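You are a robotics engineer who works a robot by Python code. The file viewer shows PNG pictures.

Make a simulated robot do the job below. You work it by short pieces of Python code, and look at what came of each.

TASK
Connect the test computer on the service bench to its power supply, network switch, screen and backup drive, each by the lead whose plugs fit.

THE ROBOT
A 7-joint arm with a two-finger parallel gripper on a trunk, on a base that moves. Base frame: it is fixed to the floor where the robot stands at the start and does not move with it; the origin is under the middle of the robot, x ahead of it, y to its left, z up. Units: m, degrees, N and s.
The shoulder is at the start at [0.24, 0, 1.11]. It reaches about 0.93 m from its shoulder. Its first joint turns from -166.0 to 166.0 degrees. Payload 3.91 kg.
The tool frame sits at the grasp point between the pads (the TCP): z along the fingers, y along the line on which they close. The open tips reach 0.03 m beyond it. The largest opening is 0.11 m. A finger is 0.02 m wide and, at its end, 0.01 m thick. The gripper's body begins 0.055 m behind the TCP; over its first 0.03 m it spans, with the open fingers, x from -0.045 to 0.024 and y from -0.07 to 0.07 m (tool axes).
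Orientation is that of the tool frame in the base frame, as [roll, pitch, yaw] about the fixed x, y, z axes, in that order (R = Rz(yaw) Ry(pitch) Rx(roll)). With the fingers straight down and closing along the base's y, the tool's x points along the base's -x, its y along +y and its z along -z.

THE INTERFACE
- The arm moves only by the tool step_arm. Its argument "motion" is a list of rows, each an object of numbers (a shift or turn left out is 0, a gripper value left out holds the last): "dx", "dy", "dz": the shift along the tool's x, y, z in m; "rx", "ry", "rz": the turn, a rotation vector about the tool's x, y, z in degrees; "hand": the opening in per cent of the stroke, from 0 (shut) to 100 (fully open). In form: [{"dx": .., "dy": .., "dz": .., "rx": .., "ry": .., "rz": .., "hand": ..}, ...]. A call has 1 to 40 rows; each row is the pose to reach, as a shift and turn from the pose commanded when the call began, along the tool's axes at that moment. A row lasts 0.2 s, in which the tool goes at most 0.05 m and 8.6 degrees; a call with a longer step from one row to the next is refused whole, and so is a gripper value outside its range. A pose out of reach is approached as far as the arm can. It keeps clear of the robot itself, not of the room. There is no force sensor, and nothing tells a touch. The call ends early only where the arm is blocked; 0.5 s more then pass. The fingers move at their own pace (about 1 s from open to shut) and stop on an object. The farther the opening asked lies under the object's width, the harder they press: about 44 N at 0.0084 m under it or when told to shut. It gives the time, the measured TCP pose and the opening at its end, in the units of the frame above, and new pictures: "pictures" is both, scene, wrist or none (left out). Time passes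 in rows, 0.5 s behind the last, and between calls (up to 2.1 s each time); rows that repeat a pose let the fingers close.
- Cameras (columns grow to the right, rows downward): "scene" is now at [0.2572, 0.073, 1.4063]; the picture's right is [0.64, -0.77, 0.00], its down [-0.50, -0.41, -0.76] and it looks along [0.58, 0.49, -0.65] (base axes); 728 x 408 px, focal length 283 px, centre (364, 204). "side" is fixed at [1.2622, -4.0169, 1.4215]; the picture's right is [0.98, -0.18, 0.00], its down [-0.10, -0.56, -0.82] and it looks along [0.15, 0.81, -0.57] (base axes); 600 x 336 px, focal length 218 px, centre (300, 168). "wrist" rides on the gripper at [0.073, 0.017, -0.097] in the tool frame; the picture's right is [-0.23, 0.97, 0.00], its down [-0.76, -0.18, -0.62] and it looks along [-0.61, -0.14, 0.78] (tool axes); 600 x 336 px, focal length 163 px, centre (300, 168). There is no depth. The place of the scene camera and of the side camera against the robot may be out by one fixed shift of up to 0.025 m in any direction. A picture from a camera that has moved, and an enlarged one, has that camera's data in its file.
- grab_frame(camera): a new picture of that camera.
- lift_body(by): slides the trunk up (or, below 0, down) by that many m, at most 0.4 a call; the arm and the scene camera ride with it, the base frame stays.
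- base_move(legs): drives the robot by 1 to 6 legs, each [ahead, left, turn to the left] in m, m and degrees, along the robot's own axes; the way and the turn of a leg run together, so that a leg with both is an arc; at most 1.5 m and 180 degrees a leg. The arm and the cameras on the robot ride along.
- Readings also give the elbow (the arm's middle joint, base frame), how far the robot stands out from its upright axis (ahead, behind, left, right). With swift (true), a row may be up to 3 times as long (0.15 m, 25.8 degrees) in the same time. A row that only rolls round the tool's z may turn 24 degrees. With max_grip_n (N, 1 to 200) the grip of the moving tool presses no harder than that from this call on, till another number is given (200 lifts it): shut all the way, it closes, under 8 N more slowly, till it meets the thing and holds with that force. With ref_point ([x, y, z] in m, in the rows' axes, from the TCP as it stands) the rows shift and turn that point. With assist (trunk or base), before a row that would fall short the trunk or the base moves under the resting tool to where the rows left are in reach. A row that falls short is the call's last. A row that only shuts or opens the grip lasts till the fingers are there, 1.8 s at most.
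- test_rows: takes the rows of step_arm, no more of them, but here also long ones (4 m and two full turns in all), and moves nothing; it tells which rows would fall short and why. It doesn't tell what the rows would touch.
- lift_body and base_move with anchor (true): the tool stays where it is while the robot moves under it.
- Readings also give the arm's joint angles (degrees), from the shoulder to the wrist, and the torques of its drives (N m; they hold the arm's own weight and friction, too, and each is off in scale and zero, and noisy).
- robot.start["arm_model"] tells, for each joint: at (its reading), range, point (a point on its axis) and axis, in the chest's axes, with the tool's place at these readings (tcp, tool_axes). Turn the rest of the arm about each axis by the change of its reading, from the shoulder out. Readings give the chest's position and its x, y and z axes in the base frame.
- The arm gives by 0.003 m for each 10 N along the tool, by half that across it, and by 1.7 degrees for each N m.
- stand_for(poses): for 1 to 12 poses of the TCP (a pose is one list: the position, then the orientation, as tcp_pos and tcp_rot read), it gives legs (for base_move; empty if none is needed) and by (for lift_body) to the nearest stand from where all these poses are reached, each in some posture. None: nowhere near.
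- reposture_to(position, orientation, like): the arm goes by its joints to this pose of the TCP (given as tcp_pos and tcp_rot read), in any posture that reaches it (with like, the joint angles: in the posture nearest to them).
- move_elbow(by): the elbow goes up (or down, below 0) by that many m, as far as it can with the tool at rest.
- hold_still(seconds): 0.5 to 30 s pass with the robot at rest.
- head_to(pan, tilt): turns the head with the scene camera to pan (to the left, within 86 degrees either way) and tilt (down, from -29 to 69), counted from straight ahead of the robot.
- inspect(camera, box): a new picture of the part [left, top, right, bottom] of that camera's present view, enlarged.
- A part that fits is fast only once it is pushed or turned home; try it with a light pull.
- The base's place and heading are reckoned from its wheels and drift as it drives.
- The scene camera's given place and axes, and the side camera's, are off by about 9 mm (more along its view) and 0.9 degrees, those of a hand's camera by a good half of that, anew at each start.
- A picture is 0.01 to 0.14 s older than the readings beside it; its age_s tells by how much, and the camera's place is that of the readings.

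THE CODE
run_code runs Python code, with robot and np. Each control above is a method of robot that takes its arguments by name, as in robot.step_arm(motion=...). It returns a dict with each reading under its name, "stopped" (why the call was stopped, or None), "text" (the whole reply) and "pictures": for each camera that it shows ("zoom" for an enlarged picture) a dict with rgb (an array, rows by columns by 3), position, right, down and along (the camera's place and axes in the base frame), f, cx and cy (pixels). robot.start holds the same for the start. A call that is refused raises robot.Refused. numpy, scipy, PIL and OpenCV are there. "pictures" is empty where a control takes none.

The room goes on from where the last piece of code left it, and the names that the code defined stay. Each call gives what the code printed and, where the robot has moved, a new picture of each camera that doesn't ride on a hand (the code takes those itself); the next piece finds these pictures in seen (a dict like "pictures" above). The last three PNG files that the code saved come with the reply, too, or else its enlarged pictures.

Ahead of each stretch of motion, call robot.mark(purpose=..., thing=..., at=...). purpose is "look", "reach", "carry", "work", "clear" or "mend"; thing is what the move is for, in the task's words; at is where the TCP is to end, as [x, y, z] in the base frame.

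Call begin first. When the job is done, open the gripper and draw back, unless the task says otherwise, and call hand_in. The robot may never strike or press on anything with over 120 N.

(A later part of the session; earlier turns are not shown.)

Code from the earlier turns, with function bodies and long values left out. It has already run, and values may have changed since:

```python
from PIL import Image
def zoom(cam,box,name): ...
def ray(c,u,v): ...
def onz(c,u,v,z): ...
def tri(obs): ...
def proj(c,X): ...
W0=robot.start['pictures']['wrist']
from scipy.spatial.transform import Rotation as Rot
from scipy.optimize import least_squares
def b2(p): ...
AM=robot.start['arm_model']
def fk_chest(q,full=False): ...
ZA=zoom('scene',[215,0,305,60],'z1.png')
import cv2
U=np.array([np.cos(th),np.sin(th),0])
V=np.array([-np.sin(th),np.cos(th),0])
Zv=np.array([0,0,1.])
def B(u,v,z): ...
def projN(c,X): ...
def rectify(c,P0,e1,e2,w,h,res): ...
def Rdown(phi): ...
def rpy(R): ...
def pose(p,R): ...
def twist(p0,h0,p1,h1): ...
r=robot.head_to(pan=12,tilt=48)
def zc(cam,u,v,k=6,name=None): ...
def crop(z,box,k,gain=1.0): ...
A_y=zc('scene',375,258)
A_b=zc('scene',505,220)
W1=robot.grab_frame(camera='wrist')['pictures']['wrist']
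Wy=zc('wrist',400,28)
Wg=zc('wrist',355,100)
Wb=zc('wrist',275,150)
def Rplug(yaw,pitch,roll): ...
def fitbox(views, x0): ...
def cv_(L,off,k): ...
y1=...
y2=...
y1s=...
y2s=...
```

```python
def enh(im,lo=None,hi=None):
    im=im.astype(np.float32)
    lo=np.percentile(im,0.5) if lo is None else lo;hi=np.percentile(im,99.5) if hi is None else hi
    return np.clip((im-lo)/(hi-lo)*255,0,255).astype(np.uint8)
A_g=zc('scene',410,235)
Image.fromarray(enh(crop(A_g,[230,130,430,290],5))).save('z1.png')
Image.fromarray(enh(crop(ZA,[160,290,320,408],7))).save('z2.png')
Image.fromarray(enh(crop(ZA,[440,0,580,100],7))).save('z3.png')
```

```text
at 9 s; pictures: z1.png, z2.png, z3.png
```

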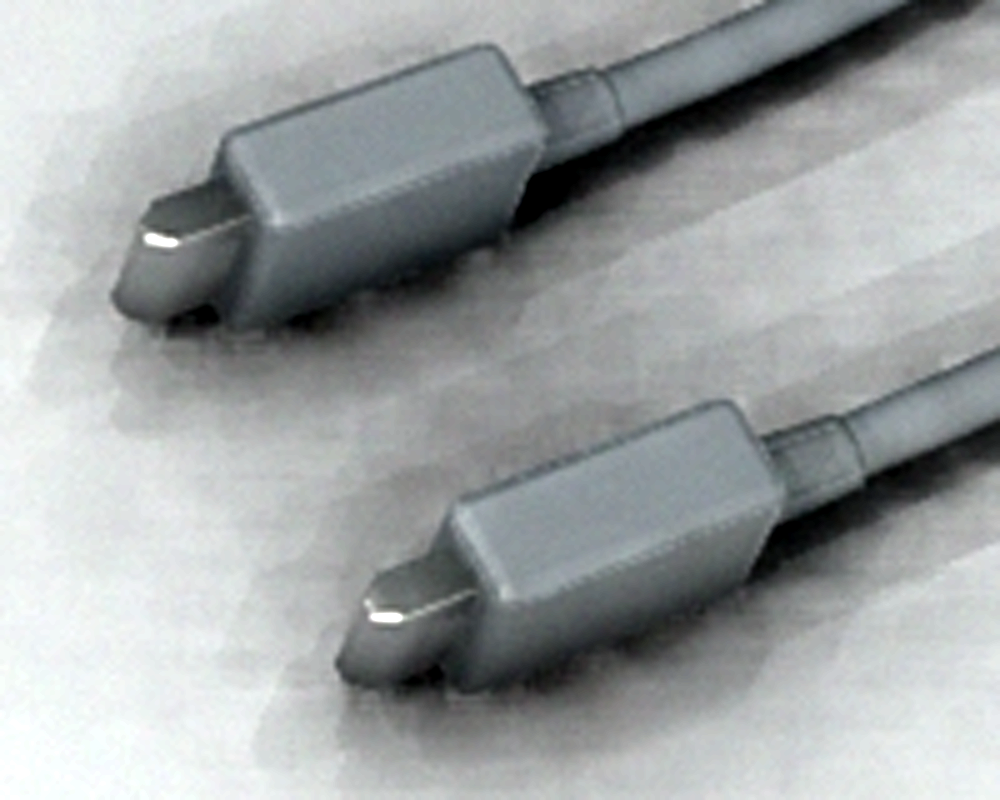

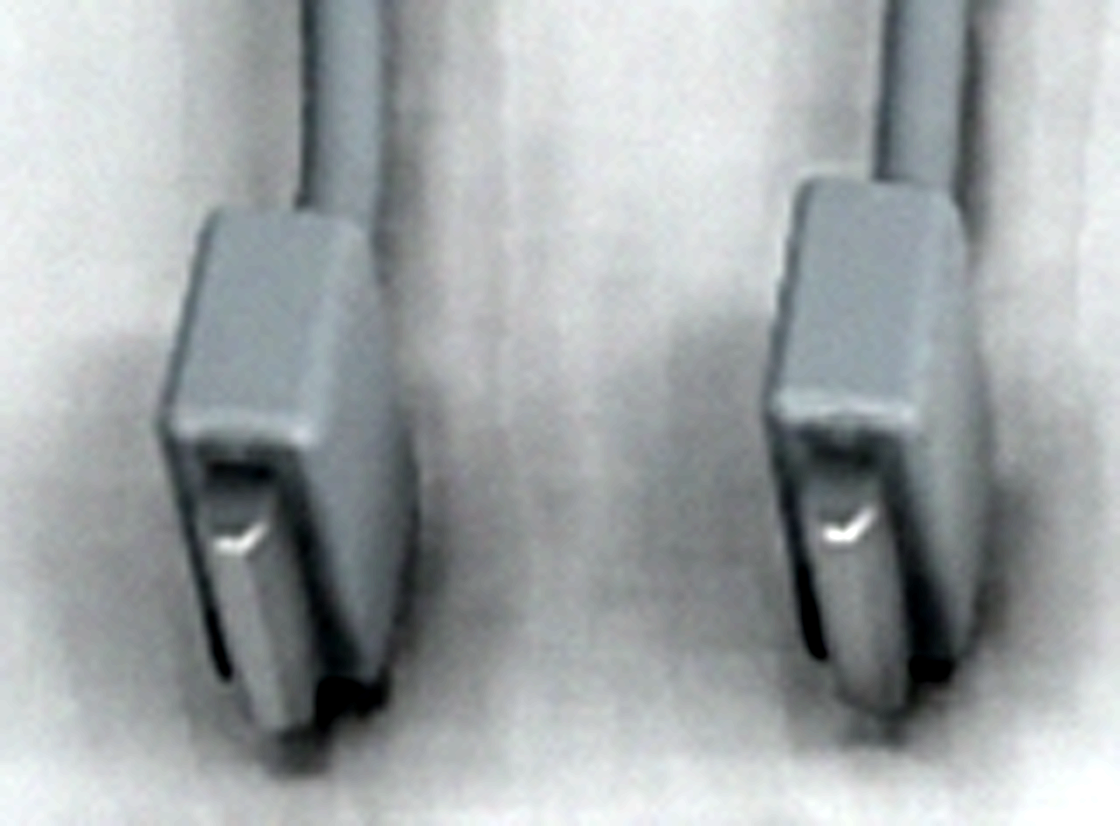

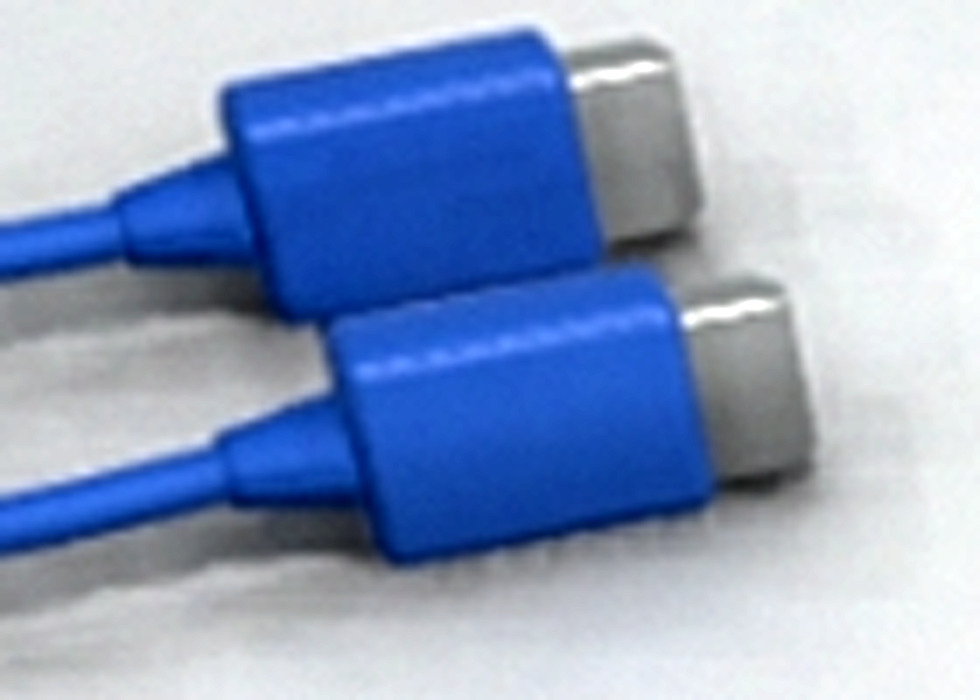

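```python
g1=cv_([(1,-1,1,222,135),(1,1,1,272,222),(1,1,-1,238,338),(-1,-1,1,492,42),(-1,1,1,548,130),(-1,1,-1,508,236)],(230,130),5)
g1b=cv_([(1,-1,1,162,425),(1,1,1,312,440),(1,1,-1,378,700),(-1,-1,1,208,207),(-1,1,1,358,218),(-1,1,-1,420,470)],(160,290),7)
g2=cv_([(1,-1,1,450,503),(1,1,1,503,595),(1,1,-1,468,700),(-1,-1,1,730,396),(-1,1,1,786,490),(-1,1,-1,745,585)],(230,130),5)
g2b=cv_([(1,-1,1,767,402),(1,1,1,912,412),(1,1,-1,958,672),(-1,-1,1,803,175),(-1,1,1,948,187),(-1,1,-1,997,440)],(160,290),7)
for v in ([(A_g,g1)],[(ZA,g1b)],[(A_g,g1),(ZA,g1b)],[(A_g,g2),(ZA,g2b)]):
    print(fitbox(v,[190,0,0,.03,.01,.02]))
b1=cv_([(1,1,1,610,512),(1,-1,1,592,532),(1,-1,-1,552,584),(-1,1,1,462,411),(-1,-1,1,445,433),(-1,-1,-1,406,482)],(250,100),2.5)
b1b=cv_([(1,1,1,660,262),(1,-1,1,680,308),(1,-1,-1,716,503),(-1,1,1,325,320),(-1,-1,1,345,372),(-1,-1,-1,387,570)],(440,0),7)
b1w=cv_([(1,1,1,316,225),(1,-1,1,334,182),(1,-1,-1,354,130),(-1,1,1,511,299),(-1,-1,1,528,256),(-1,-1,-1,546,205)],(120,80),4)
for v in ([(A_b,b1),(ZA,b1b)],[(A_b,b1),(ZA,b1b),(Wb,b1w)]):
    print(fitbox(v,[-70,0,0,.03,.01,.02]))
```

```text
(array([187.0681,  -2.5414,  -5.4569,   0.0276,   0.0098,   0.0181,   1.1629,   0.4346]), np.float64(0.6290953451025132))
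(array([185.294 ,   1.2537,  -8.4405,   0.0263,   0.0101,   0.0196,   1.1988,   0.4407]), np.float64(0.5162021815440312))
(array([185.8737,  -0.1371,  -7.7611,   0.0271,   0.0099,   0.0194,   1.163 ,   0.4347,   1.1987,   0.4406]), np.float64(1.0090624024024066))
(array([185.7754,   1.3086,  -8.9118,   0.0271,   0.0096,   0.0195,   1.1674,   0.3932,   1.2023,   0.3986]), np.float64(0.8093508737166815))
(array([-66.5512,   1.3774,   1.4623,   0.0278,   0.0066,   0.0155,   1.4526,   0.3204,   1.4863,   0.3234]), np.float64(1.0634234879431688))
(array([-66.7897,   1.2254,   1.7061,   0.0277,   0.0069,   0.0154,   1.4527,   0.3204,   1.4864,   0.3234,   1.4501,   0.3545]), np.float64(1.1482287228271844))
at 9 s; pictures: none, as the robot has not moved
```

```python
last=r
print(last['text'])
CH_p=np.array(last['chest position']);CH_R=np.array(last['chest axes']).T
lo=np.array([a for a,b in AM['range']]);hi=np.array([b for a,b in AM['range']])
def fk(q,dz=0):
    T,R,P=fk_chest(q,True);c=CH_p+np.array([0,0,dz])
    return c+CH_R@T,CH_R@R,[c+CH_R@p for p in P]
def ik(p,R,q0,dz=0,w=2e-5,free7=True):
    def res(q):
        T,Rt,P=fk(q,dz)
        return np.r_[T-p,0.2*Rot.from_matrix(R.T@Rt).as_rotvec(),w*(q-q0)*np.array([1,1,1,1,1,1,.1])]
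    l=lo.copy();h=hi.copy()
    if free7: l[6]=-700;h[6]=700
    s=least_squares(res,np.clip(q0,l+1e-3,h-1e-3),bounds=(l,h))
    return s.x,np.linalg.norm(s.fun[:6])
q=np.array(last['joint angles'])
print(fk(q)[0],last['tcp_pos'])
def track(q,p0,a0,p1,a1,n=8):
    for t in np.linspace(0,1,n+1)[1:]:
        q,e=ik(np.array(p0)*(1-t)+np.array(p1)*t,Rdown(a0*(1-t)+a1*t),q)
    return q,e
p0=np.array(last['tcp_pos'])
for name,p1,a1 in [('black',[0.60,0.42,0.81],210),('psu',[0.71,0.53,0.84],96.5),('switch',[0.57,0.52,0.84],96.5),('pc',[0.9,0.55,0.84],96.5),('screen',[1.24,0.59,0.84],96.5),('yellow',[1.0,0.38,0.81],172),('grey',[1.16,0.45,0.81],186),('blue',[1.45,0.35,0.81],-67)]:
    q1,e=track(q,p0,60.6,p1,a1);print(name,np.round(q1),round(e,4),fk(q1)[2][3])
```

```text
t: 8.5
tcp_pos: [1.2283, 0.2911, 1.1604]
tcp_rot: [180.0, 0.0, -119.3]
grip_width: 0.11
joint angles: [69.2, 102.9, -60.1, 106.2, -67.5, 113.9, -134.7]
joint torques: [0.28, 15.08, 7.97, -1.7, 0.12, 0.07, 0.0]
elbow: [1.2885, -0.0301, 1.2071]
trunk travel left (down, up): [-0.625, 0.058]
robot x, y, heading: [0.8199, -0.2161, 60.2]
stands out: [0.694, 0.34, 0.34, 0.38]
chest position: [0.8914, -0.0948, 1.1098]
chest axes: [[0.4902, 0.8716, 0.0], [-0.8716, 0.4902, 0.0], [0.0, 0.0, 1.0]]
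head pan, tilt: [11.9, 48.0]
[1.2307 0.2911 1.1602] [1.2283, 0.2911, 1.1604]
black [ -22.   82.  -96.   91.  -98.   84. -216.] 0.0 [0.9524 0.35   1.0568]
psu [ -11.   84.  -93.   82.  -95.   86. -122.] 0.0 [1.0186 0.3436 1.073 ]
switch [ -32.   85.  -93.   64.  -93.   85. -119.] 0.0 [0.8868 0.3487 1.0779]
pc [  11.   83.  -93.   89.  -97.   87. -138.] 0.0 [1.1466 0.2864 1.0664]
screen [  25.   83.  -89.   55.  -96.   87. -186.] 0.0 [1.2096 0.2304 1.0678]
yellow [  43.   78.  -99.  123. -105.   89. -210.] 0.0 [1.2643 0.1337 1.0322]
grey [  47.   79.  -95.  100. -102.   88. -252.] 0.0 [1.2755 0.1079 1.0374]
blue [  61.   79.  -89.   70. -101.   87.  -43.] 0.0 [1.2941 0.0247 1.041 ]
at 9 s; pictures: none, as the robot has not moved
```

```python
import time
def mosaic(cam,k=6,cols=None,rows=None):
    Wd,Ht=(728,408) if cam=='scene' else (600,336)
    out=np.zeros((Ht*k,Wd*k,3),np.uint8);c=None
    for j in (rows if rows is not None else range(k)):
        for i in (cols if cols is not None else range(k)):
            z=robot.inspect(camera=cam,box=[Wd*i/k,Ht*j/k,Wd*(i+1)/k,Ht*(j+1)/k])['pictures']['zoom']
            out[j*Ht:(j+1)*Ht,i*Wd:(i+1)*Wd]=z['rgb']
            if c is None: c=dict(z);c['cx']=z['cx']+i*Wd;c['cy']=z['cy']+j*Ht
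            elif abs(z['cx']+i*Wd-c['cx'])>.3 or abs(z['cy']+j*Ht-c['cy'])>.3 or abs(z['f']-c['f'])>.5: print('tile',i,j,z['cx']+i*Wd,z['cy']+j*Ht,z['f'])
    c['rgb']=out;return c
t0=time.time()
M1=mosaic('wrist',6,rows=range(4));print(time.time()-t0,{a:b for a,b in M1.items() if a!='rgb'})
t0=time.time()
MS1=mosaic('scene',6,cols=range(0,5),rows=range(1,6));print(time.time()-t0,{a:b for a,b in MS1.items() if a!='rgb'})
Image.fromarray(enh(M1['rgb'][0:1300,2000:3600])).save('z1.png')
Image.fromarray(enh(MS1['rgb'][700:1950,700:2700])).save('z2.png')
```

```text
13.068626642227173 {'position': array([1.1764, 0.2356, 1.2572]), 'right': array([-0.7375,  0.6753,  0.0007]), 'down': array([0.5291, 0.5772, 0.622 ]), 'along': array([ 0.4197,  0.4591, -0.783 ]), 'f': 975.9, 'cx': 1800.0, 'cy': 1008.0, 'age_s': 0.047}
tile 1 1 2183.4 1223.7 1697.8
tile 4 1 2184.6 1223.7 1697.8
tile 1 2 2183.4 1223.9 1697.8
tile 4 2 2184.6 1223.9 1697.8
tile 1 3 2183.4 1224.1 1697.8
tile 4 3 2184.6 1224.1 1697.8
tile 1 4 2183.4 1224.3 1697.8
tile 4 4 2184.6 1224.3 1697.8
tile 1 5 2183.4 1224.7 1697.8
tile 4 5 2184.6 1224.7 1697.8
19.568849802017212 {'position': array([0.936 , 0.0299, 1.3916]), 'right': array([ 0.9541, -0.2995,  0.    ]), 'down': array([-0.2226, -0.7092, -0.669 ]), 'along': array([ 0.2003,  0.6383, -0.7433]), 'f': 1698.8, 'cx': 2184.0, 'cy': 1224.0, 'age_s': 0.025}
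at 9 s; pictures: z1.png, z2.png
```

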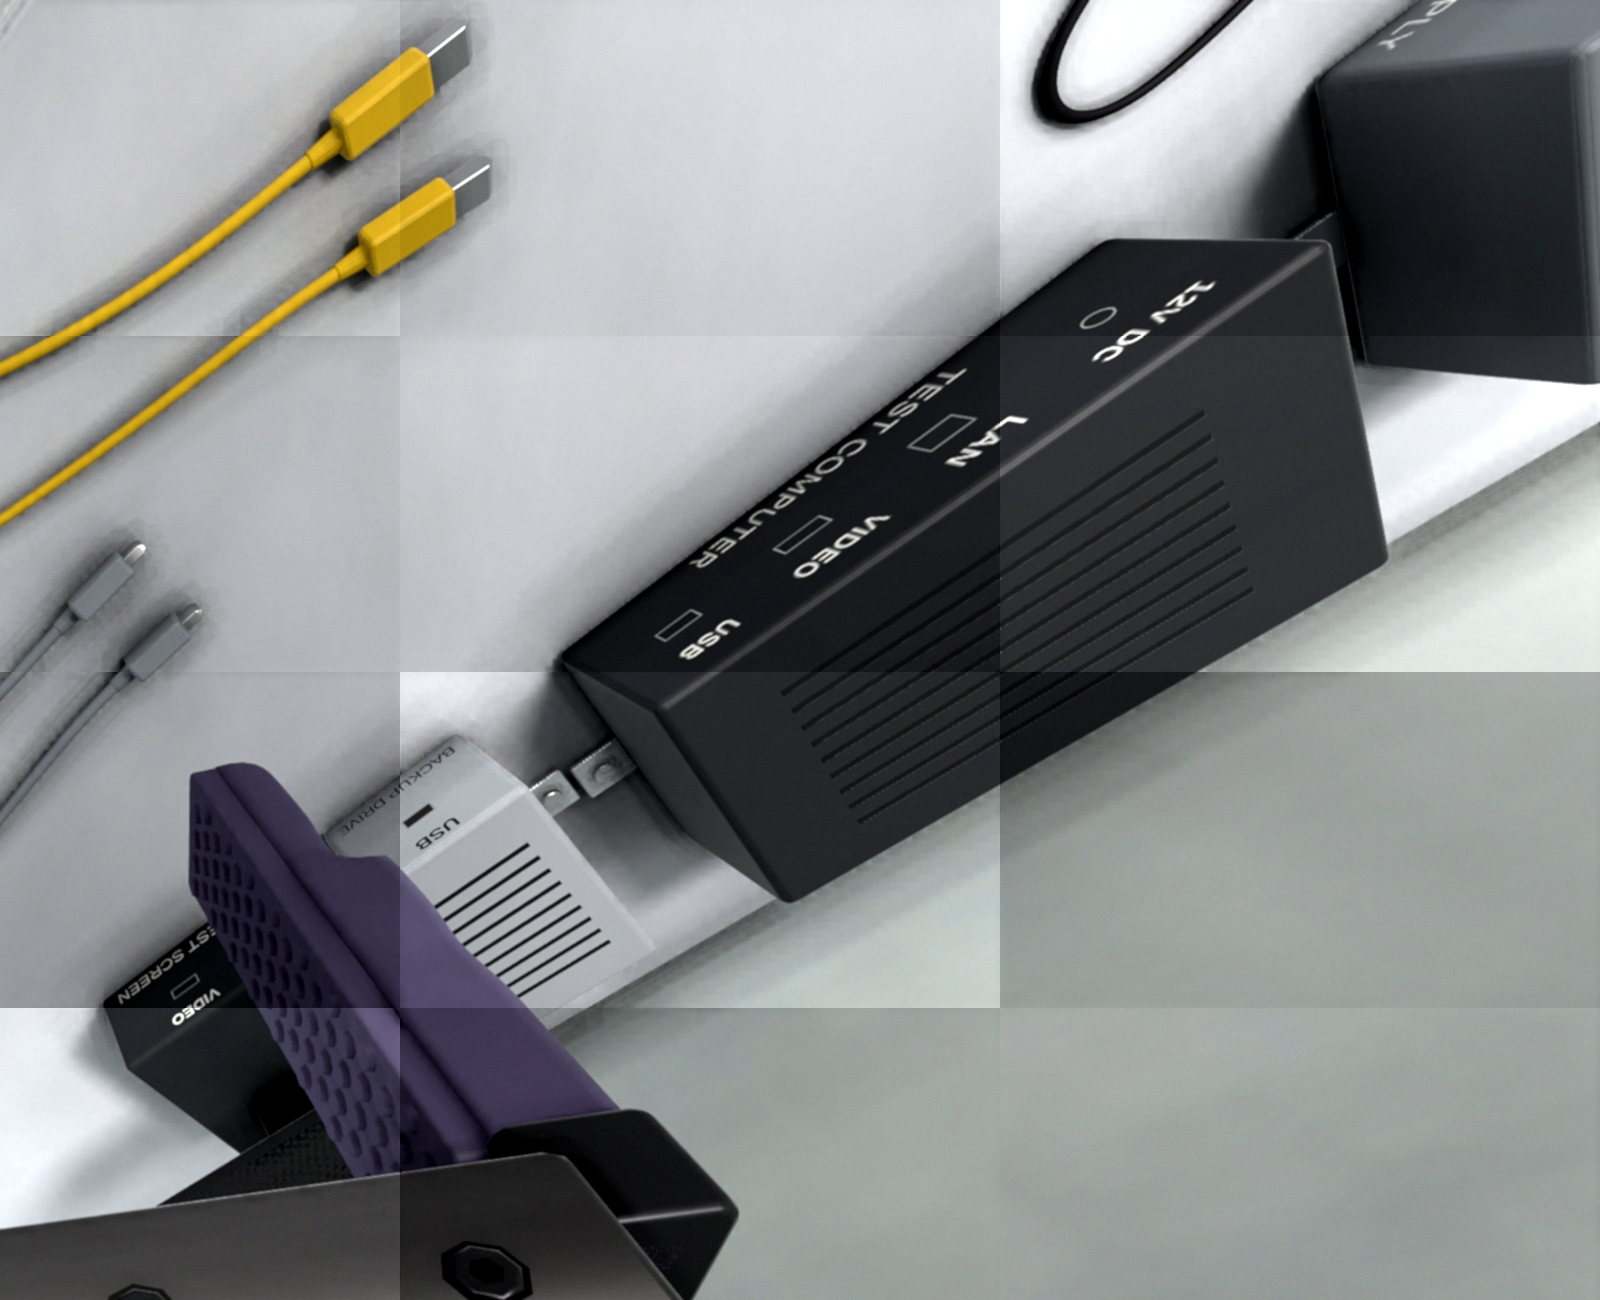

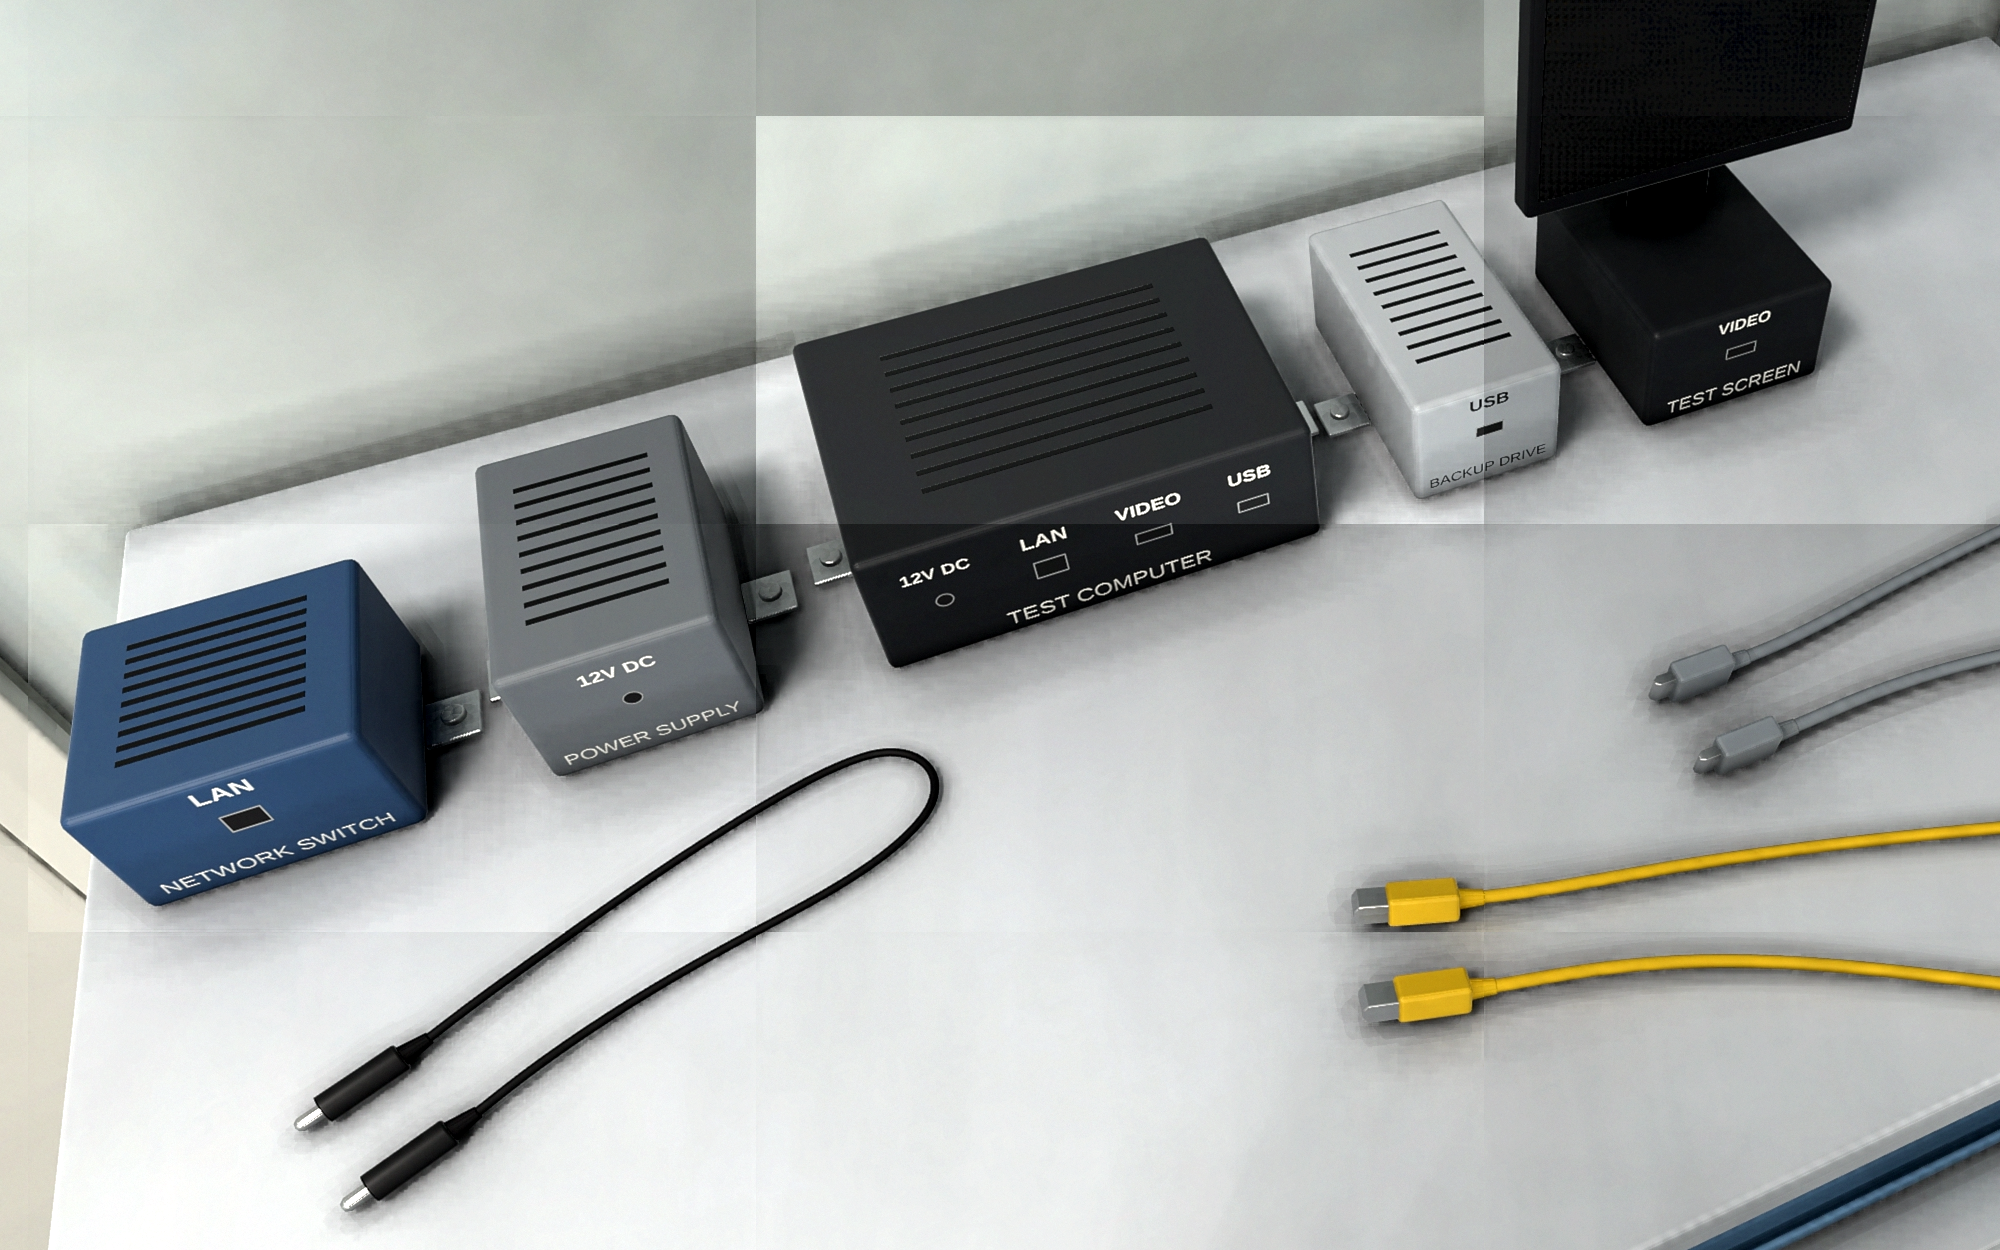

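```python
qf=np.array([11,83,-93,89,83,-87,42.])
for p1,a1 in [([0.85,0.38,1.03],120),([0.80,0.38,1.0],130),([0.9,0.36,1.05],110)]:
    q1,e=ik(np.array(p1),Rdown(a1),qf,free7=False);print(np.round(q1),e)
    for t in np.linspace(0,1,9):
        T,Rt,P=fk(q*(1-t)+q1*t)
        d=np.array(p1)-p0;s=np.clip((T-p0)@d/(d@d),0,1)
        print('  ',T,b2(T),'dev',round(np.linalg.norm(T-p0-s*d),3),'wrist',P[5],'elbow',P[3])
r=robot.test_rows(motion=[{'dz':0.1}]);print(r['text'])
```

```text
[  18.   96.  -73.  121.  104. -102.   45.] 3.89099682588585e-06
   [1.2307 0.2911 1.1602] [0.677  0.0619] dev 0.002 wrist [1.2306 0.2913 1.3652] elbow [ 1.2881 -0.029   1.2073]
   [1.0876 0.3695 1.1771] [0.5438 0.1559] dev 0.079 wrist [1.191  0.3252 1.3485] elbow [1.29   0.0102 1.2009]
   [0.9687 0.4108 1.2491] [0.4302 0.2105] dev 0.182 wrist [1.1472 0.3533 1.3318] elbow [1.2874 0.0495 1.1945]
   [0.9104 0.4515 1.3292] [0.377  0.2575] dev 0.283 wrist [1.1002 0.3751 1.3152] elbow [1.2803 0.0885 1.188 ]
   [0.897  0.5117 1.3589] [0.3705 0.3188] dev 0.337 wrist [1.0507 0.3901 1.2987] elbow [1.2687 0.1264 1.1815]
   [0.8882 0.5681 1.3079] [0.3681 0.3759] dev 0.327 wrist [1.     0.3982 1.2824] elbow [1.2527 0.1629 1.1749]
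   [0.8636 0.5721 1.1969] [0.3442 0.3826] dev 0.254 wrist [0.9489 0.3991 1.2663] elbow [1.2326 0.1974 1.1683]
   [0.8407 0.4989 1.0848] [0.3131 0.3125] dev 0.131 wrist [0.8985 0.393  1.2505] elbow [1.2086 0.2295 1.1617]
   [0.85 0.38 1.03] [0.3089 0.1933] dev 0.0 wrist [0.8499 0.3801 1.235 ] elbow [1.1811 0.2586 1.1551]
[ 11.  94. -77. 120. 100. -99.  41.] 3.2322838753374634e-06
   [1.2307 0.2911 1.1602] [0.677  0.0619] dev 0.002 wrist [1.2306 0.2913 1.3652] elbow [ 1.2881 -0.029   1.2073]
   [1.0848 0.3724 1.1724] [0.5413 0.1591] dev 0.083 wrist [1.1878 0.3311 1.3448] elbow [1.29   0.0161 1.1996]
   [0.9602 0.4152 1.2385] [0.4223 0.2157] dev 0.185 wrist [1.1391 0.3639 1.3245] elbow [1.2859 0.0612 1.1919]
   [0.8926 0.4567 1.313 ] [0.3599 0.2647] dev 0.284 wrist [1.0858 0.3889 1.3041] elbow [1.2759 0.1055 1.1841]
   [0.8667 0.5173 1.3389] [0.341  0.3278] dev 0.339 wrist [1.0293 0.4052 1.2838] elbow [1.26   0.1483 1.1762]
   [0.8453 0.5731 1.2859] [0.3261 0.3857] dev 0.332 wrist [0.9709 0.4126 1.2637] elbow [1.2385 0.1888 1.1683]
   [0.8125 0.5753 1.1732] [0.2937 0.3916] dev 0.259 wrist [0.9122 0.4107 1.2438] elbow [1.2118 0.2262 1.1603]
   [0.7879 0.5001 1.0584] [0.2607 0.3196] dev 0.134 wrist [0.8547 0.3998 1.2242] elbow [1.1803 0.2598 1.1523]
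   [0.8  0.38 1.  ] [0.2592 0.1989] dev 0.0 wrist [0.7999 0.3801 1.205 ] elbow [1.1446 0.289  1.1443]
[  27.   96.  -69.  125.  107. -104.   52.] 4.8519358424512656e-06
   [1.2307 0.2911 1.1602] [0.677  0.0619] dev 0.002 wrist [1.2306 0.2913 1.3652] elbow [ 1.2881 -0.029   1.2073]
   [1.0897 0.3651 1.1803] [0.5454 0.1513] dev 0.079 wrist [1.1936 0.3183 1.3507] elbow [1.2903 0.0035 1.2012]
   [0.9756 0.4029 1.2568] [0.4363 0.2018] dev 0.185 wrist [1.1539 0.3404 1.3364] elbow [1.2892 0.0362 1.195 ]
   [0.9258 0.4401 1.3409] [0.3909 0.2444] dev 0.286 wrist [1.1123 0.3572 1.3222] elbow [1.285  0.0688 1.1888]
   [0.9234 0.4971 1.3728] [0.395  0.3014] dev 0.338 wrist [1.0694 0.3686 1.3082] elbow [1.2777 0.101  1.1826]
   [0.9257 0.551  1.3227] [0.4034 0.3546] dev 0.326 wrist [1.026  0.3745 1.2945] elbow [1.2673 0.1324 1.1763]
   [0.9091 0.5536 1.2124] [0.3872 0.359 ] dev 0.252 wrist [0.9829 0.375  1.281 ] elbow [1.2538 0.1627 1.17  ]
   [0.8897 0.4795 1.1021] [0.3596 0.2876] dev 0.131 wrist [0.9406 0.3701 1.2678] elbow [1.2374 0.1917 1.1637]
   [0.9  0.36 1.05] [0.3563 0.1678] dev 0.0 wrist [0.8999 0.3601 1.255 ] elbow [1.2183 0.219  1.1574]
every row is in reach
at 9 s; pictures: scene, side
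```

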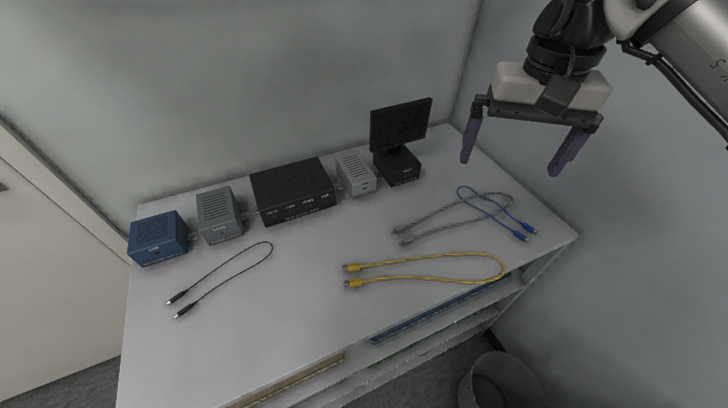

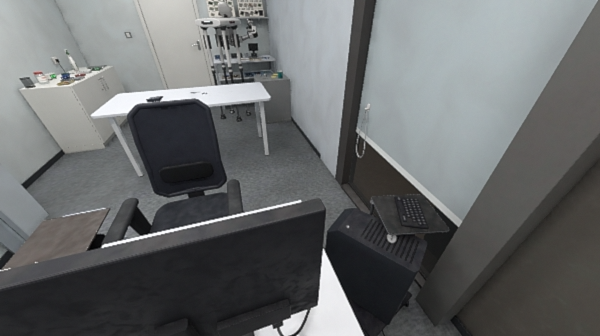

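```python
p1=np.array([0.83,0.35,1.0]);q1,e=ik(p1,Rdown(125),qf,free7=False);print(q1)
robot.mark(purpose='reach',thing='power lead plug',at=p1.tolist())
try:
    last=robot.reposture_to(position=p1.tolist(),orientation=rpy(Rdown(125)).tolist(),like=q1.tolist())
    print(last['text'])
except robot.Refused as e: print('refused',e)
```

```text
[ 16.8327  93.5548 -75.798  126.6493 101.436  -99.1798  46.8326]
t: 13.9
tcp_pos: [0.8309, 0.3496, 1.0006]
tcp_rot: [179.9, 0.0, -54.9]
grip_width: 0.11
joint angles: [16.7, 91.9, -75.2, 126.6, 100.5, -100.7, 46.6]
joint torques: [0.7, 13.49, 8.08, -0.4, 0.04, 0.08, -0.03]
elbow: [1.1731, 0.2652, 1.1331]
trunk travel left (down, up): [-0.625, 0.058]
robot x, y, heading: [0.8199, -0.2161, 60.2]
stands out: [0.659, 0.34, 0.34, 0.34]
chest position: [0.89, -0.0954, 1.1111]
chest axes: [[0.4902, 0.8716, 0.0], [-0.8716, 0.4902, -0.0001], [-0.0001, 0.0, 1.0]]
head pan, tilt: [11.9, 48.0]
at 14 s; pictures: scene, side
```

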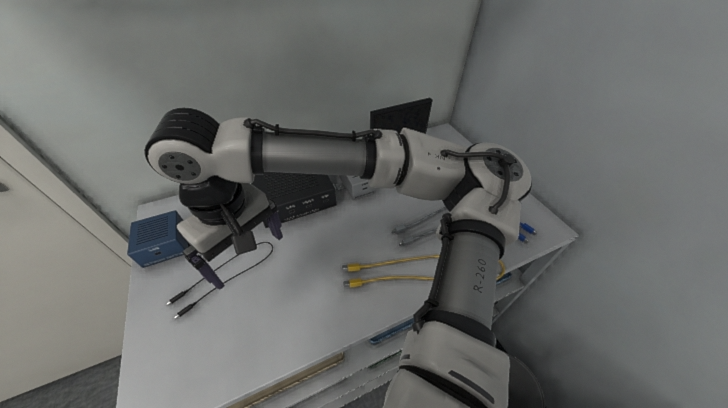

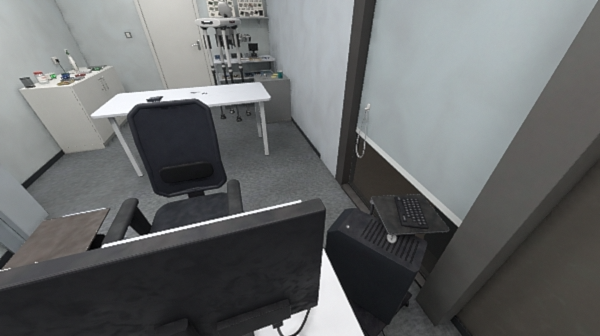

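```python
M2=mosaic('wrist',6,rows=range(4));print({a:b for a,b in M2.items() if a!='rgb'})
Image.fromarray(cv2.resize(enh(M2['rgb'][0:1344]),None,fx=.5,fy=.5,interpolation=cv2.INTER_AREA)).save('z1.png')
g=robot.grab_frame(camera='wrist');print(g.keys(),g['text'])
def toolpose(r): return np.array(r['tcp_pos']),Rot.from_euler('xyz',r['tcp_rot'],degrees=True).as_matrix()
def camR(c): return np.stack([c['right'],c['down'],c['along']],1)
for rr,c in [(robot.start,W0),(last,M2)]:
    p,R=toolpose(rr);print(R.T@(c['position']-p),(R.T@camR(c)).T)
```

```text
{'position': array([0.8561, 0.2815, 1.0964]), 'right': array([-0.9275, -0.374 ,  0.0013]), 'down': array([-0.2918,  0.726 ,  0.6227]), 'along': array([-0.2338,  0.5772, -0.7825]), 'f': 975.9, 'cx': 1800.0, 'cy': 1008.0, 'age_s': 0.046}
dict_keys(['stopped', 'text', 'taken', 'pictures']) taken
[ 0.074  0.017 -0.096] [[-0.2281  0.9736  0.0003]
 [-0.7616 -0.1781 -0.6231]
 [-0.6066 -0.1424  0.7822]]
[ 0.0702  0.0187 -0.0958] [[-0.2273  0.9739  0.0004]
 [-0.7618 -0.1776 -0.623 ]
 [-0.6067 -0.142   0.7823]]
at 14 s; pictures: z1.png
```

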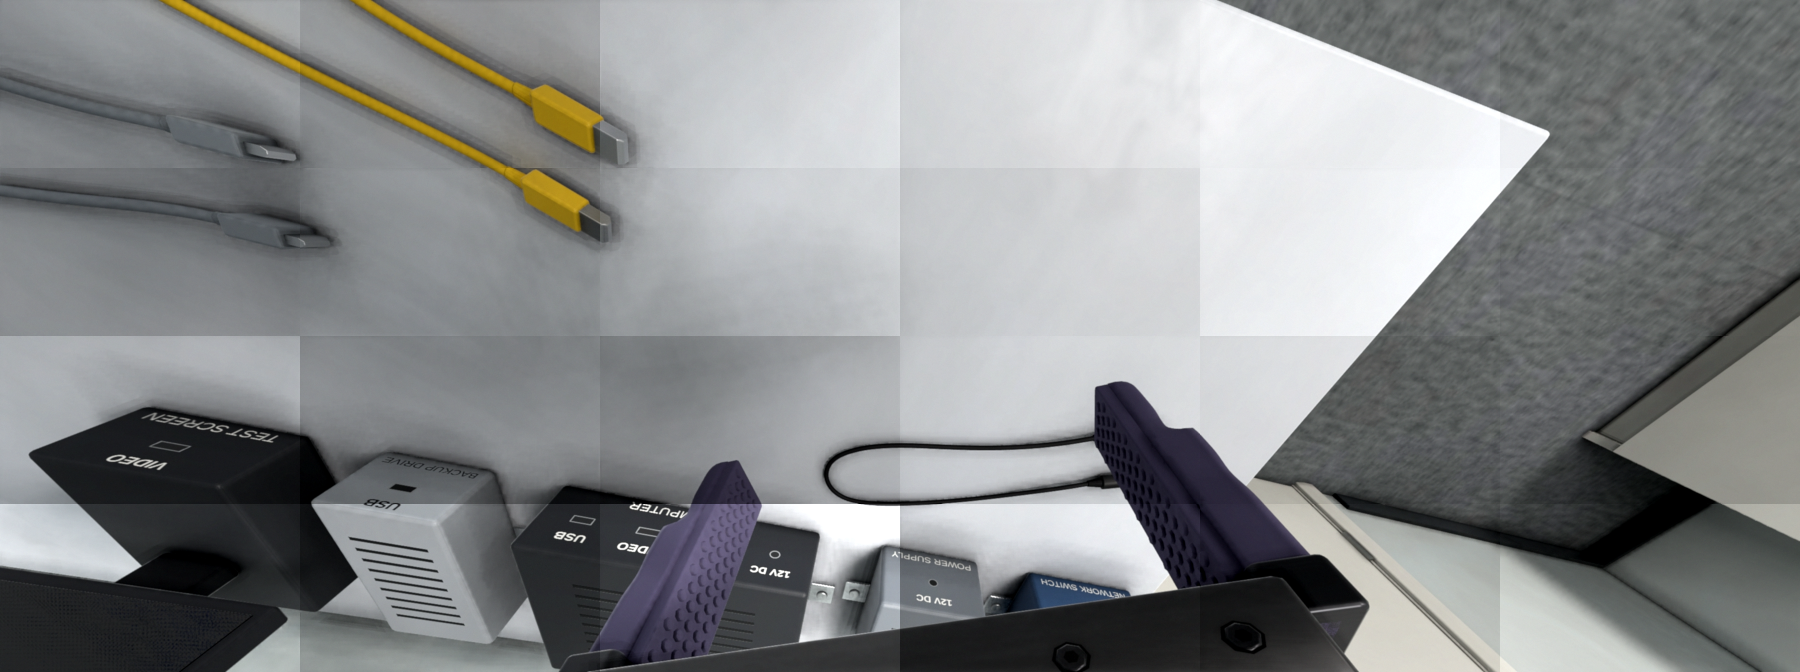

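```python
HE_p0=np.array([0.073,0.017,-0.097]);HE_R0=Rot.from_matrix(np.array([[-0.2277,0.9737,0.0003],[-0.7617,-0.1778,-0.6231],[-0.6066,-0.1422,0.7822]]).T).as_matrix()
def mkstop(c,r,cmd=None):
    p,R=toolpose(r);Rc=Rot.from_matrix(camR(c)).as_matrix()@HE_R0.T;pc=np.array(c['position'])-Rc@HE_p0
    Rm=Rot.from_matrix([R,Rc]).mean(weights=[1,2]).as_matrix()
    ps=[p,pc]+([cmd[0]] if cmd is not None else [])
    return dict(kind='wrist',im=c,p0=np.mean(ps,0),R0=Rm,p=np.mean(ps,0),R=Rm.copy(),obs={},raw=ps,q=np.array(r['joint angles']))
VIEWS={}
VIEWS['S']=dict(kind='scene',im=MS1,p0=np.array(MS1['position']),R0=Rot.from_matrix(camR(MS1)).as_matrix(),obs={})
VIEWS['S']['p']=VIEWS['S']['p0'].copy();VIEWS['S']['R']=VIEWS['S']['R0'].copy()
VIEWS['M1']=mkstop(M1,{'tcp_pos':[1.2283,0.2911,1.1604],'tcp_rot':[180,0,-119.3],'joint angles':[69.2,102.9,-60.1,106.2,-67.5,113.9,-134.7]})
CMD=(p1.copy(),Rdown(125))
VIEWS['M2']=mkstop(M2,last,CMD)
print(VIEWS['M1']['raw'],VIEWS['M2']['raw'])
HE={'p':HE_p0.copy(),'R':HE_R0.copy()}
def camof(v,im=None):
    im=v['im'] if im is None else im
    if v['kind']=='wrist': p=v['p']+v['R']@HE['p'];R=v['R']@HE['R']
    else: p=v['p'];R=v['R']
    return dict(rgb=im['rgb'],f=im['f'],cx=im['cx'],cy=im['cy'],position=p,right=R[:,0],down=R[:,1],along=R[:,2])
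front={'swL':(221,793),'sw':(246,819),'swT1':(205,878),'swT2':(365,828),'psL':(616,671),'ps':(633,698),'psT1':(605,750),'psT2':(698,717),
'pc12L':(935,573),'pcLANL':(1044,539),'pcVIDL':(1148,506),'pcUSBL':(1249,475),'pc12':(945,600),'pcLAN':(1051,566),'pcVID':(1154,534),'pcUSB':(1253,503),
'pcT1':(1037,611),'pcT2':(1110,587),'pcT3':(1180,565),'drL':(1489,402),'dr':(1490,429),'drT1':(1460,475),'drT2':(1522,453),'scL':(1745,322),'sc':(1741,350),'scT1':(1693,402),'scT2':(1765,376)}
top={'swFL':(115,767),'swFR':(304,709),'swBL':(126,648),'swBR':(306,597),'psFL':(526,624),'psFR':(668,581),'psBL':(513,492),'psBR':(647,455),
'pcFL':(922,492),'pcFR':(1212,406),'pcBL':(880,359),'pcBR':(1152,286),'drFL':(1416,362),'drFR':(1510,334),'drBL':(1350,256),'drBR':(1439,232)}
for k,uv in {**front,**top}.items(): VIEWS['S']['obs'][k]=(np.array(uv)+700.5,1.0)
for k,uv in {'pc12':(1099,318),'pcLAN':(942,433),'pcVID':(803,535),'pcUSB':(678,626),'dr':(419,815),'sc':(185,987),'drFL':(529,845),'drBL':(609,941),'pcFL':(1204,412),'pcBL':(1252,590),'pcFR':(783,695),'pcBR':(859,823)}.items(): VIEWS['M1']['obs'][k]=(np.array(uv)+[2000.5,.5],1.5)
for k,uv in {'sc':(170,447),'dr':(402,488),'pcUSB':(582,520),'pc12':(775,554),'ps':(933,582),'drFR':(349,537),'drFL':(431,549),'drBR':(394,616),'drBL':(464,626)}.items(): VIEWS['M2']['obs'][k]=(np.array(uv)*2.+1,2.5)
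PT={}
def BA(verbose=True,fixed=False):
    names=[k for k in {**front,**top} if sum(k in v['obs'] for v in VIEWS.values())>=2]
    for k in names:
        if k not in PT: PT[k]=tri([(camof(v),*v['obs'][k][0]) for v in VIEWS.values() if k in v['obs']])[0]
    vs=list(VIEWS.values());ix={k:i for i,k in enumerate(names)}
    ob=[([ix[k] for k in v['obs'] if k in ix],np.array([o[0] for k,o in v['obs'].items() if k in ix]).reshape(-1,2),np.array([o[1] for k,o in v['obs'].items() if k in ix])) for v in vs]
    rv=lambda A,B_:Rot.from_matrix(A.T@B_).as_rotvec()
    x0=np.r_[HE['p']-HE_p0,rv(HE_R0,HE['R']),np.concatenate([np.r_[v['p']-v['p0'],rv(v['R0'],v['R'])] for v in vs]),np.concatenate([PT[k] for k in names])]
    def put(x):
        HE['p']=HE_p0+x[:3];HE['R']=HE_R0@Rot.from_rotvec(x[3:6]).as_matrix()
        for i,v in enumerate(vs): v['p']=v['p0']+x[6+6*i:9+6*i];v['R']=v['R0']@Rot.from_rotvec(x[9+6*i:12+6*i]).as_matrix()
        return x[6+6*len(vs):].reshape(-1,3)
    def res(x):
        X=put(x);out=[x[:3]/0.003,x[3:6]/np.radians(.35)]
        for i,v in enumerate(vs):
            s=(0.0008,np.radians(.06)) if v['kind']=='wrist' else (0.015,np.radians(.7))
            out+=[x[6+6*i:9+6*i]/s[0],x[9+6*i:12+6*i]/s[1]]
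            if len(ob[i][0]):
                e=((projN(camof(v),X[ob[i][0]])-ob[i][1])/ob[i][2][:,None]).ravel()
                out.append(np.sign(e)*np.sqrt(2*4*(np.sqrt(1+e*e/4)-1)))
        return np.concatenate(out)
    s=least_squares(res,x0,x_scale=1e-3,method='lm')
    X=put(s.x)
    for k in names: PT[k]=X[ix[k]].copy()
    C=np.linalg.inv(s.jac.T@s.jac);sd=np.sqrt(np.diag(C))
    if verbose:
        print('HE dp mm',s.x[:3]*1e3,'+-',sd[:3]*1e3,'dr',np.degrees(s.x[3:6]),'+-',np.degrees(sd[3:6]))
        for i,(n,v) in enumerate(VIEWS.items()):
            e=projN(camof(v),X[ob[i][0]])-ob[i][1] if len(ob[i][0]) else np.zeros(1)
            print(n,len(ob[i][0]),'rms %.2f max %.2f'%(np.sqrt((e**2).mean()),np.abs(e).max()),np.round(s.x[6+6*i:9+6*i]*1e3,1),np.round(np.degrees(s.x[9+6*i:12+6*i]),2))
        for k in ['sw','ps','pc12','pcLAN','pcVID','pcUSB','dr','sc']:
            if k in ix: print(k,PT[k],np.round(sd[6+6*len(vs)+3*ix[k]:][:3]*1e3,1))
BA()
```

```text
[array([1.2283, 0.2911, 1.1604]), array([1.2268, 0.2909, 1.1601])] [array([0.8309, 0.3496, 1.0006]), array([0.8279, 0.3509, 0.9994]), array([0.83, 0.35, 1.  ])]
HE dp mm [-0.0357 -2.595   0.015 ] +- [2.8335 2.2463 2.9486] dr [-0.0795 -0.204  -0.1415] +- [0.2139 0.2453 0.2311]
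S 15 rms 0.21 max 0.64 [ 2.4 20.1  0.4] [ 0.34 -0.44 -0.73]
M1 12 rms 0.37 max 1.01 [ 0.1 -0.2 -0.1] [ 0.01  0.   -0.01]
M2 9 rms 1.20 max 3.24 [-0.1  0.1  0.1] [-0. -0.  0.]
ps [0.7233 0.5508 0.8246] [ 6.7 12.4 13.9]
pc12 [0.8505 0.5694 0.8231] [3.4 6.3 5.1]
pcLAN [0.8971 0.5762 0.8227] [3.2 6.3 5. ]
pcVID [0.9438 0.5827 0.8225] [3.1 6.2 5. ]
pcUSB [0.9907 0.5891 0.8222] [3.  6.1 4.8]
dr [1.1083 0.6038 0.8231] [3.3 6.1 4.6]
sc [1.2457 0.6238 0.8216] [4.  6.4 4.7]
at 14 s; pictures: none, as the robot has not moved
```

```python
def frame_update():
    global U,V,AZ
    a=PT['pc12'] if 'sw' not in PT else PT['sw']
    ks=[k for k in front if k in PT]
    X=np.array([PT[k][:2] for k in ks]);u,s,vt=np.linalg.svd(X-X.mean(0));d=vt[0]*np.sign(vt[0][0])
    U=np.array([d[0],d[1],0]);V=np.array([-d[1],d[0],0]);AZ=np.degrees(np.arctan2(V[1],V[0]))
    return X.mean(0)@V[:2]
VF=frame_update();print(AZ,VF)
def onplane(c,u,v,n,d0):
    p,d=ray(c,u,v);return p+d*(d0-p@n)/(d@n)
def gray(im): return im.astype(np.float32).mean(2)
def patch(c,X,e1,e2,hw,hh,res):
    a,b=np.meshgrid(np.arange(-int(round(hw/res)),int(round(hw/res))+1)*res,np.arange(-int(round(hh/res)),int(round(hh/res))+1)*res)
    P=X+a[...,None]*e1+b[...,None]*e2
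    if ((P-c['position'])@c['along']).min()<0.02: return None
    uv=projN(c,P).astype(np.float32)-0.5
    H,W_=c['rgb'].shape[:2];cu=uv[uv.shape[0]//2,uv.shape[1]//2]
    if cu[0]<0 or cu[1]<0 or cu[0]>=W_ or cu[1]>=H: return None
    return gray(cv2.remap(c['rgb'],uv[...,0],uv[...,1],cv2.INTER_CUBIC))
def guess(k):
    if k in PT: return PT[k]
    c=camof(VIEWS['S']);uv=VIEWS['S']['obs'][k][0]
    if k in front: return onplane(c,*uv,V,VF)
    same=[j for j in top if j[:2]==k[:2] and j in PT]
    return onz(c,*uv,PT[same[0]][2] if same else PT['drFL'][2])
SOCK=['sw','ps','pc12','pcLAN','pcVID','pcUSB','dr','sc']
def match(name,search=0.004,thr=0.8,verbose=True):
    v=VIEWS[name];c=camof(v);cs=camof(VIEWS['S']);res=0.0002;got={}
    for k in {**front,**top}:
        X=guess(k)
        e1,e2,n=(U,-Zv,-V) if k in front else (U,-V,Zv)
        hw,hh=((0.011,0.008) if k in SOCK else (0.013,0.0065)) if k in front else (0.005,0.0055)
        if k in ('ps','pc12'): hw,hh=0.006,0.006
        X=onplane(cs,*VIEWS['S']['obs'][k][0],n,X@n)
        d=c['position']-X;cosi=d@n/np.linalg.norm(d)
        if cosi<0.2: continue
        T=patch(cs,X,e1,e2,hw,hh,res);I=patch(c,X,e1,e2,hw+search,hh+search,res)
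        if I is None: continue
        T=cv2.GaussianBlur(T,(0,0),1.5);I=cv2.GaussianBlur(I,(0,0),2)
        m=cv2.matchTemplate(I,T,cv2.TM_CCOEFF_NORMED);j,i=np.unravel_index(m.argmax(),m.shape)
        if m[j,i]<thr or min(i,j)==0 or i==m.shape[1]-1 or j==m.shape[0]-1: continue
        di=(m[j,i-1]-m[j,i+1])/(2*(m[j,i-1]-2*m[j,i]+m[j,i+1]));dj=(m[j-1,i]-m[j+1,i])/(2*(m[j-1,i]-2*m[j,i]+m[j+1,i]))
        a=(i+di-(m.shape[1]-1)/2)*res;b=(j+dj-(m.shape[0]-1)/2)*res
        px=c['f']/((X-c['position'])@c['along'])*0.0001
        got[k]=(proj(c,X+a*e1+b*e2),max(0.5,px),m[j,i],a,b)
    v['obs']={k:o[:2] for k,o in got.items()}
    if verbose: print(name,{k:(round(float(o[2]),2),round(float(o[3])*1e3,1),round(float(o[4])*1e3,1)) for k,o in got.items()})
for k in VIEWS['S']['obs']: VIEWS['S']['obs'][k]=(VIEWS['S']['obs'][k][0],0.4)
match('M1');match('M2');BA();VF=frame_update();print(AZ,VF)
cs=camof(VIEWS['S'])
zb=np.mean([PT[k][2] for k in SOCK if k in PT])-0.032
for n,uv in {'Atip':(296,1127),'Afront':(320,1109),'Arear':(402,1053),'Btip':(343,1207),'Bfront':(367,1188),'Brear':(448,1130)}.items(): print(n,onz(cs,uv[0]+700,uv[1]+700,zb+.005))
```

```text
97.86387593076319 0.44750714486030785
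M1 {'pc12L': (0.95, 0.4, 0.7), 'pcLANL': (0.94, 0.5, 0.7), 'pcVIDL': (0.95, 0.6, 0.8), 'pcUSBL': (0.96, 0.6, 0.8), 'pc12': (0.96, -0.0, 0.8), 'pcLAN': (0.95, -0.1, 0.9), 'pcVID': (0.92, 0.0, 0.9), 'pcUSB': (0.95, 0.1, 1.0), 'pcT1': (0.94, 0.5, 1.0), 'pcT2': (0.94, 0.5, 1.0), 'pcT3': (0.94, 0.6, 1.0), 'drL': (0.91, 0.6, 0.9), 'dr': (0.95, 0.8, 0.9), 'drT1': (0.81, 0.7, 1.1), 'drT2': (0.9, 0.5, 1.2), 'scL': (0.82, 0.4, 0.9), 'sc': (0.92, 0.3, 1.1), 'scT2': (0.89, 0.4, 1.2), 'pcFL': (0.97, 0.2, 0.7), 'pcFR': (0.97, 0.3, 0.8), 'pcBL': (0.96, -0.1, 1.1), 'pcBR': (0.95, -0.0, 1.4), 'drFL': (0.99, -0.7, 1.0), 'drBL': (0.99, -0.2, 1.5)}
M2 {'swT1': (0.84, -0.8, 0.7), 'swT2': (0.93, -0.6, 0.5), 'psL': (0.96, 0.1, 0.1), 'ps': (0.97, 0.1, 0.3), 'psT1': (0.94, -0.2, 0.6), 'psT2': (0.82, -0.1, 0.7), 'pc12L': (0.97, 0.3, 0.2), 'pcVIDL': (0.83, 0.5, 0.2), 'pcUSBL': (0.97, 0.5, 0.3), 'pc12': (0.96, 0.4, 0.3), 'pcUSB': (0.97, 0.8, 0.3), 'pcT3': (0.93, 0.5, 0.7), 'dr': (0.97, 0.0, 0.6), 'drT1': (0.94, 0.7, 0.9), 'drT2': (0.96, 0.6, 0.8), 'scL': (0.98, 0.4, 0.4), 'sc': (0.97, 0.8, 0.5), 'scT1': (0.97, 0.7, 0.8), 'scT2': (0.96, 0.7, 0.9), 'pcFL': (0.96, 0.6, 0.2), 'pcFR': (0.96, 0.4, 0.4), 'drFL': (0.99, 1.7, -0.0), 'drFR': (0.99, 0.1, 0.5), 'drBL': (0.99, -0.1, 1.5), 'drBR': (0.99, -2.7, 2.9)}
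HE dp mm [ 1.75   -1.6437  0.1212] +- [2.4825 1.8166 2.9434] dr [-0.1146 -0.3275 -0.1607] +- [0.1124 0.2032 0.2261]
S 33 rms 0.05 max 0.22 [ 4.8 22.8  3. ] [-0.05 -0.44 -0.83]
M1 24 rms 0.05 max 0.12 [-0.1 -0.2  0.2] [ 0.    0.01 -0.01]
M2 25 rms 0.06 max 0.18 [ 0.1  0.1 -0.2] [ 0.01 -0.02  0.01]
ps [0.725  0.5483 0.8252] [3.8 5.1 4.8]
pc12 [0.8521 0.566  0.8245] [3.1 4.6 4.1]
pcLAN [0.8985 0.5724 0.8247] [3.  4.6 4.1]
pcVID [0.945  0.5787 0.8243] [2.9 4.7 4.2]
pcUSB [0.9913 0.585  0.8242] [2.9 4.7 4.1]
dr [1.1088 0.6009 0.8237] [3.1 4.8 4.2]
sc [1.2448 0.6193 0.8236] [3.6 5.1 4.3]
97.75863144329199 0.4459381875001694
Atip [0.6057 0.408  0.7973]
Afront [0.6129 0.4128 0.7973]
Arear [0.6386 0.4273 0.7973]
Btip [0.6259 0.3726 0.7973]
Bfront [0.633  0.3774 0.7973]
Brear [0.6578 0.3915 0.7973]
at 14 s; pictures: none, as the robot has not moved
```

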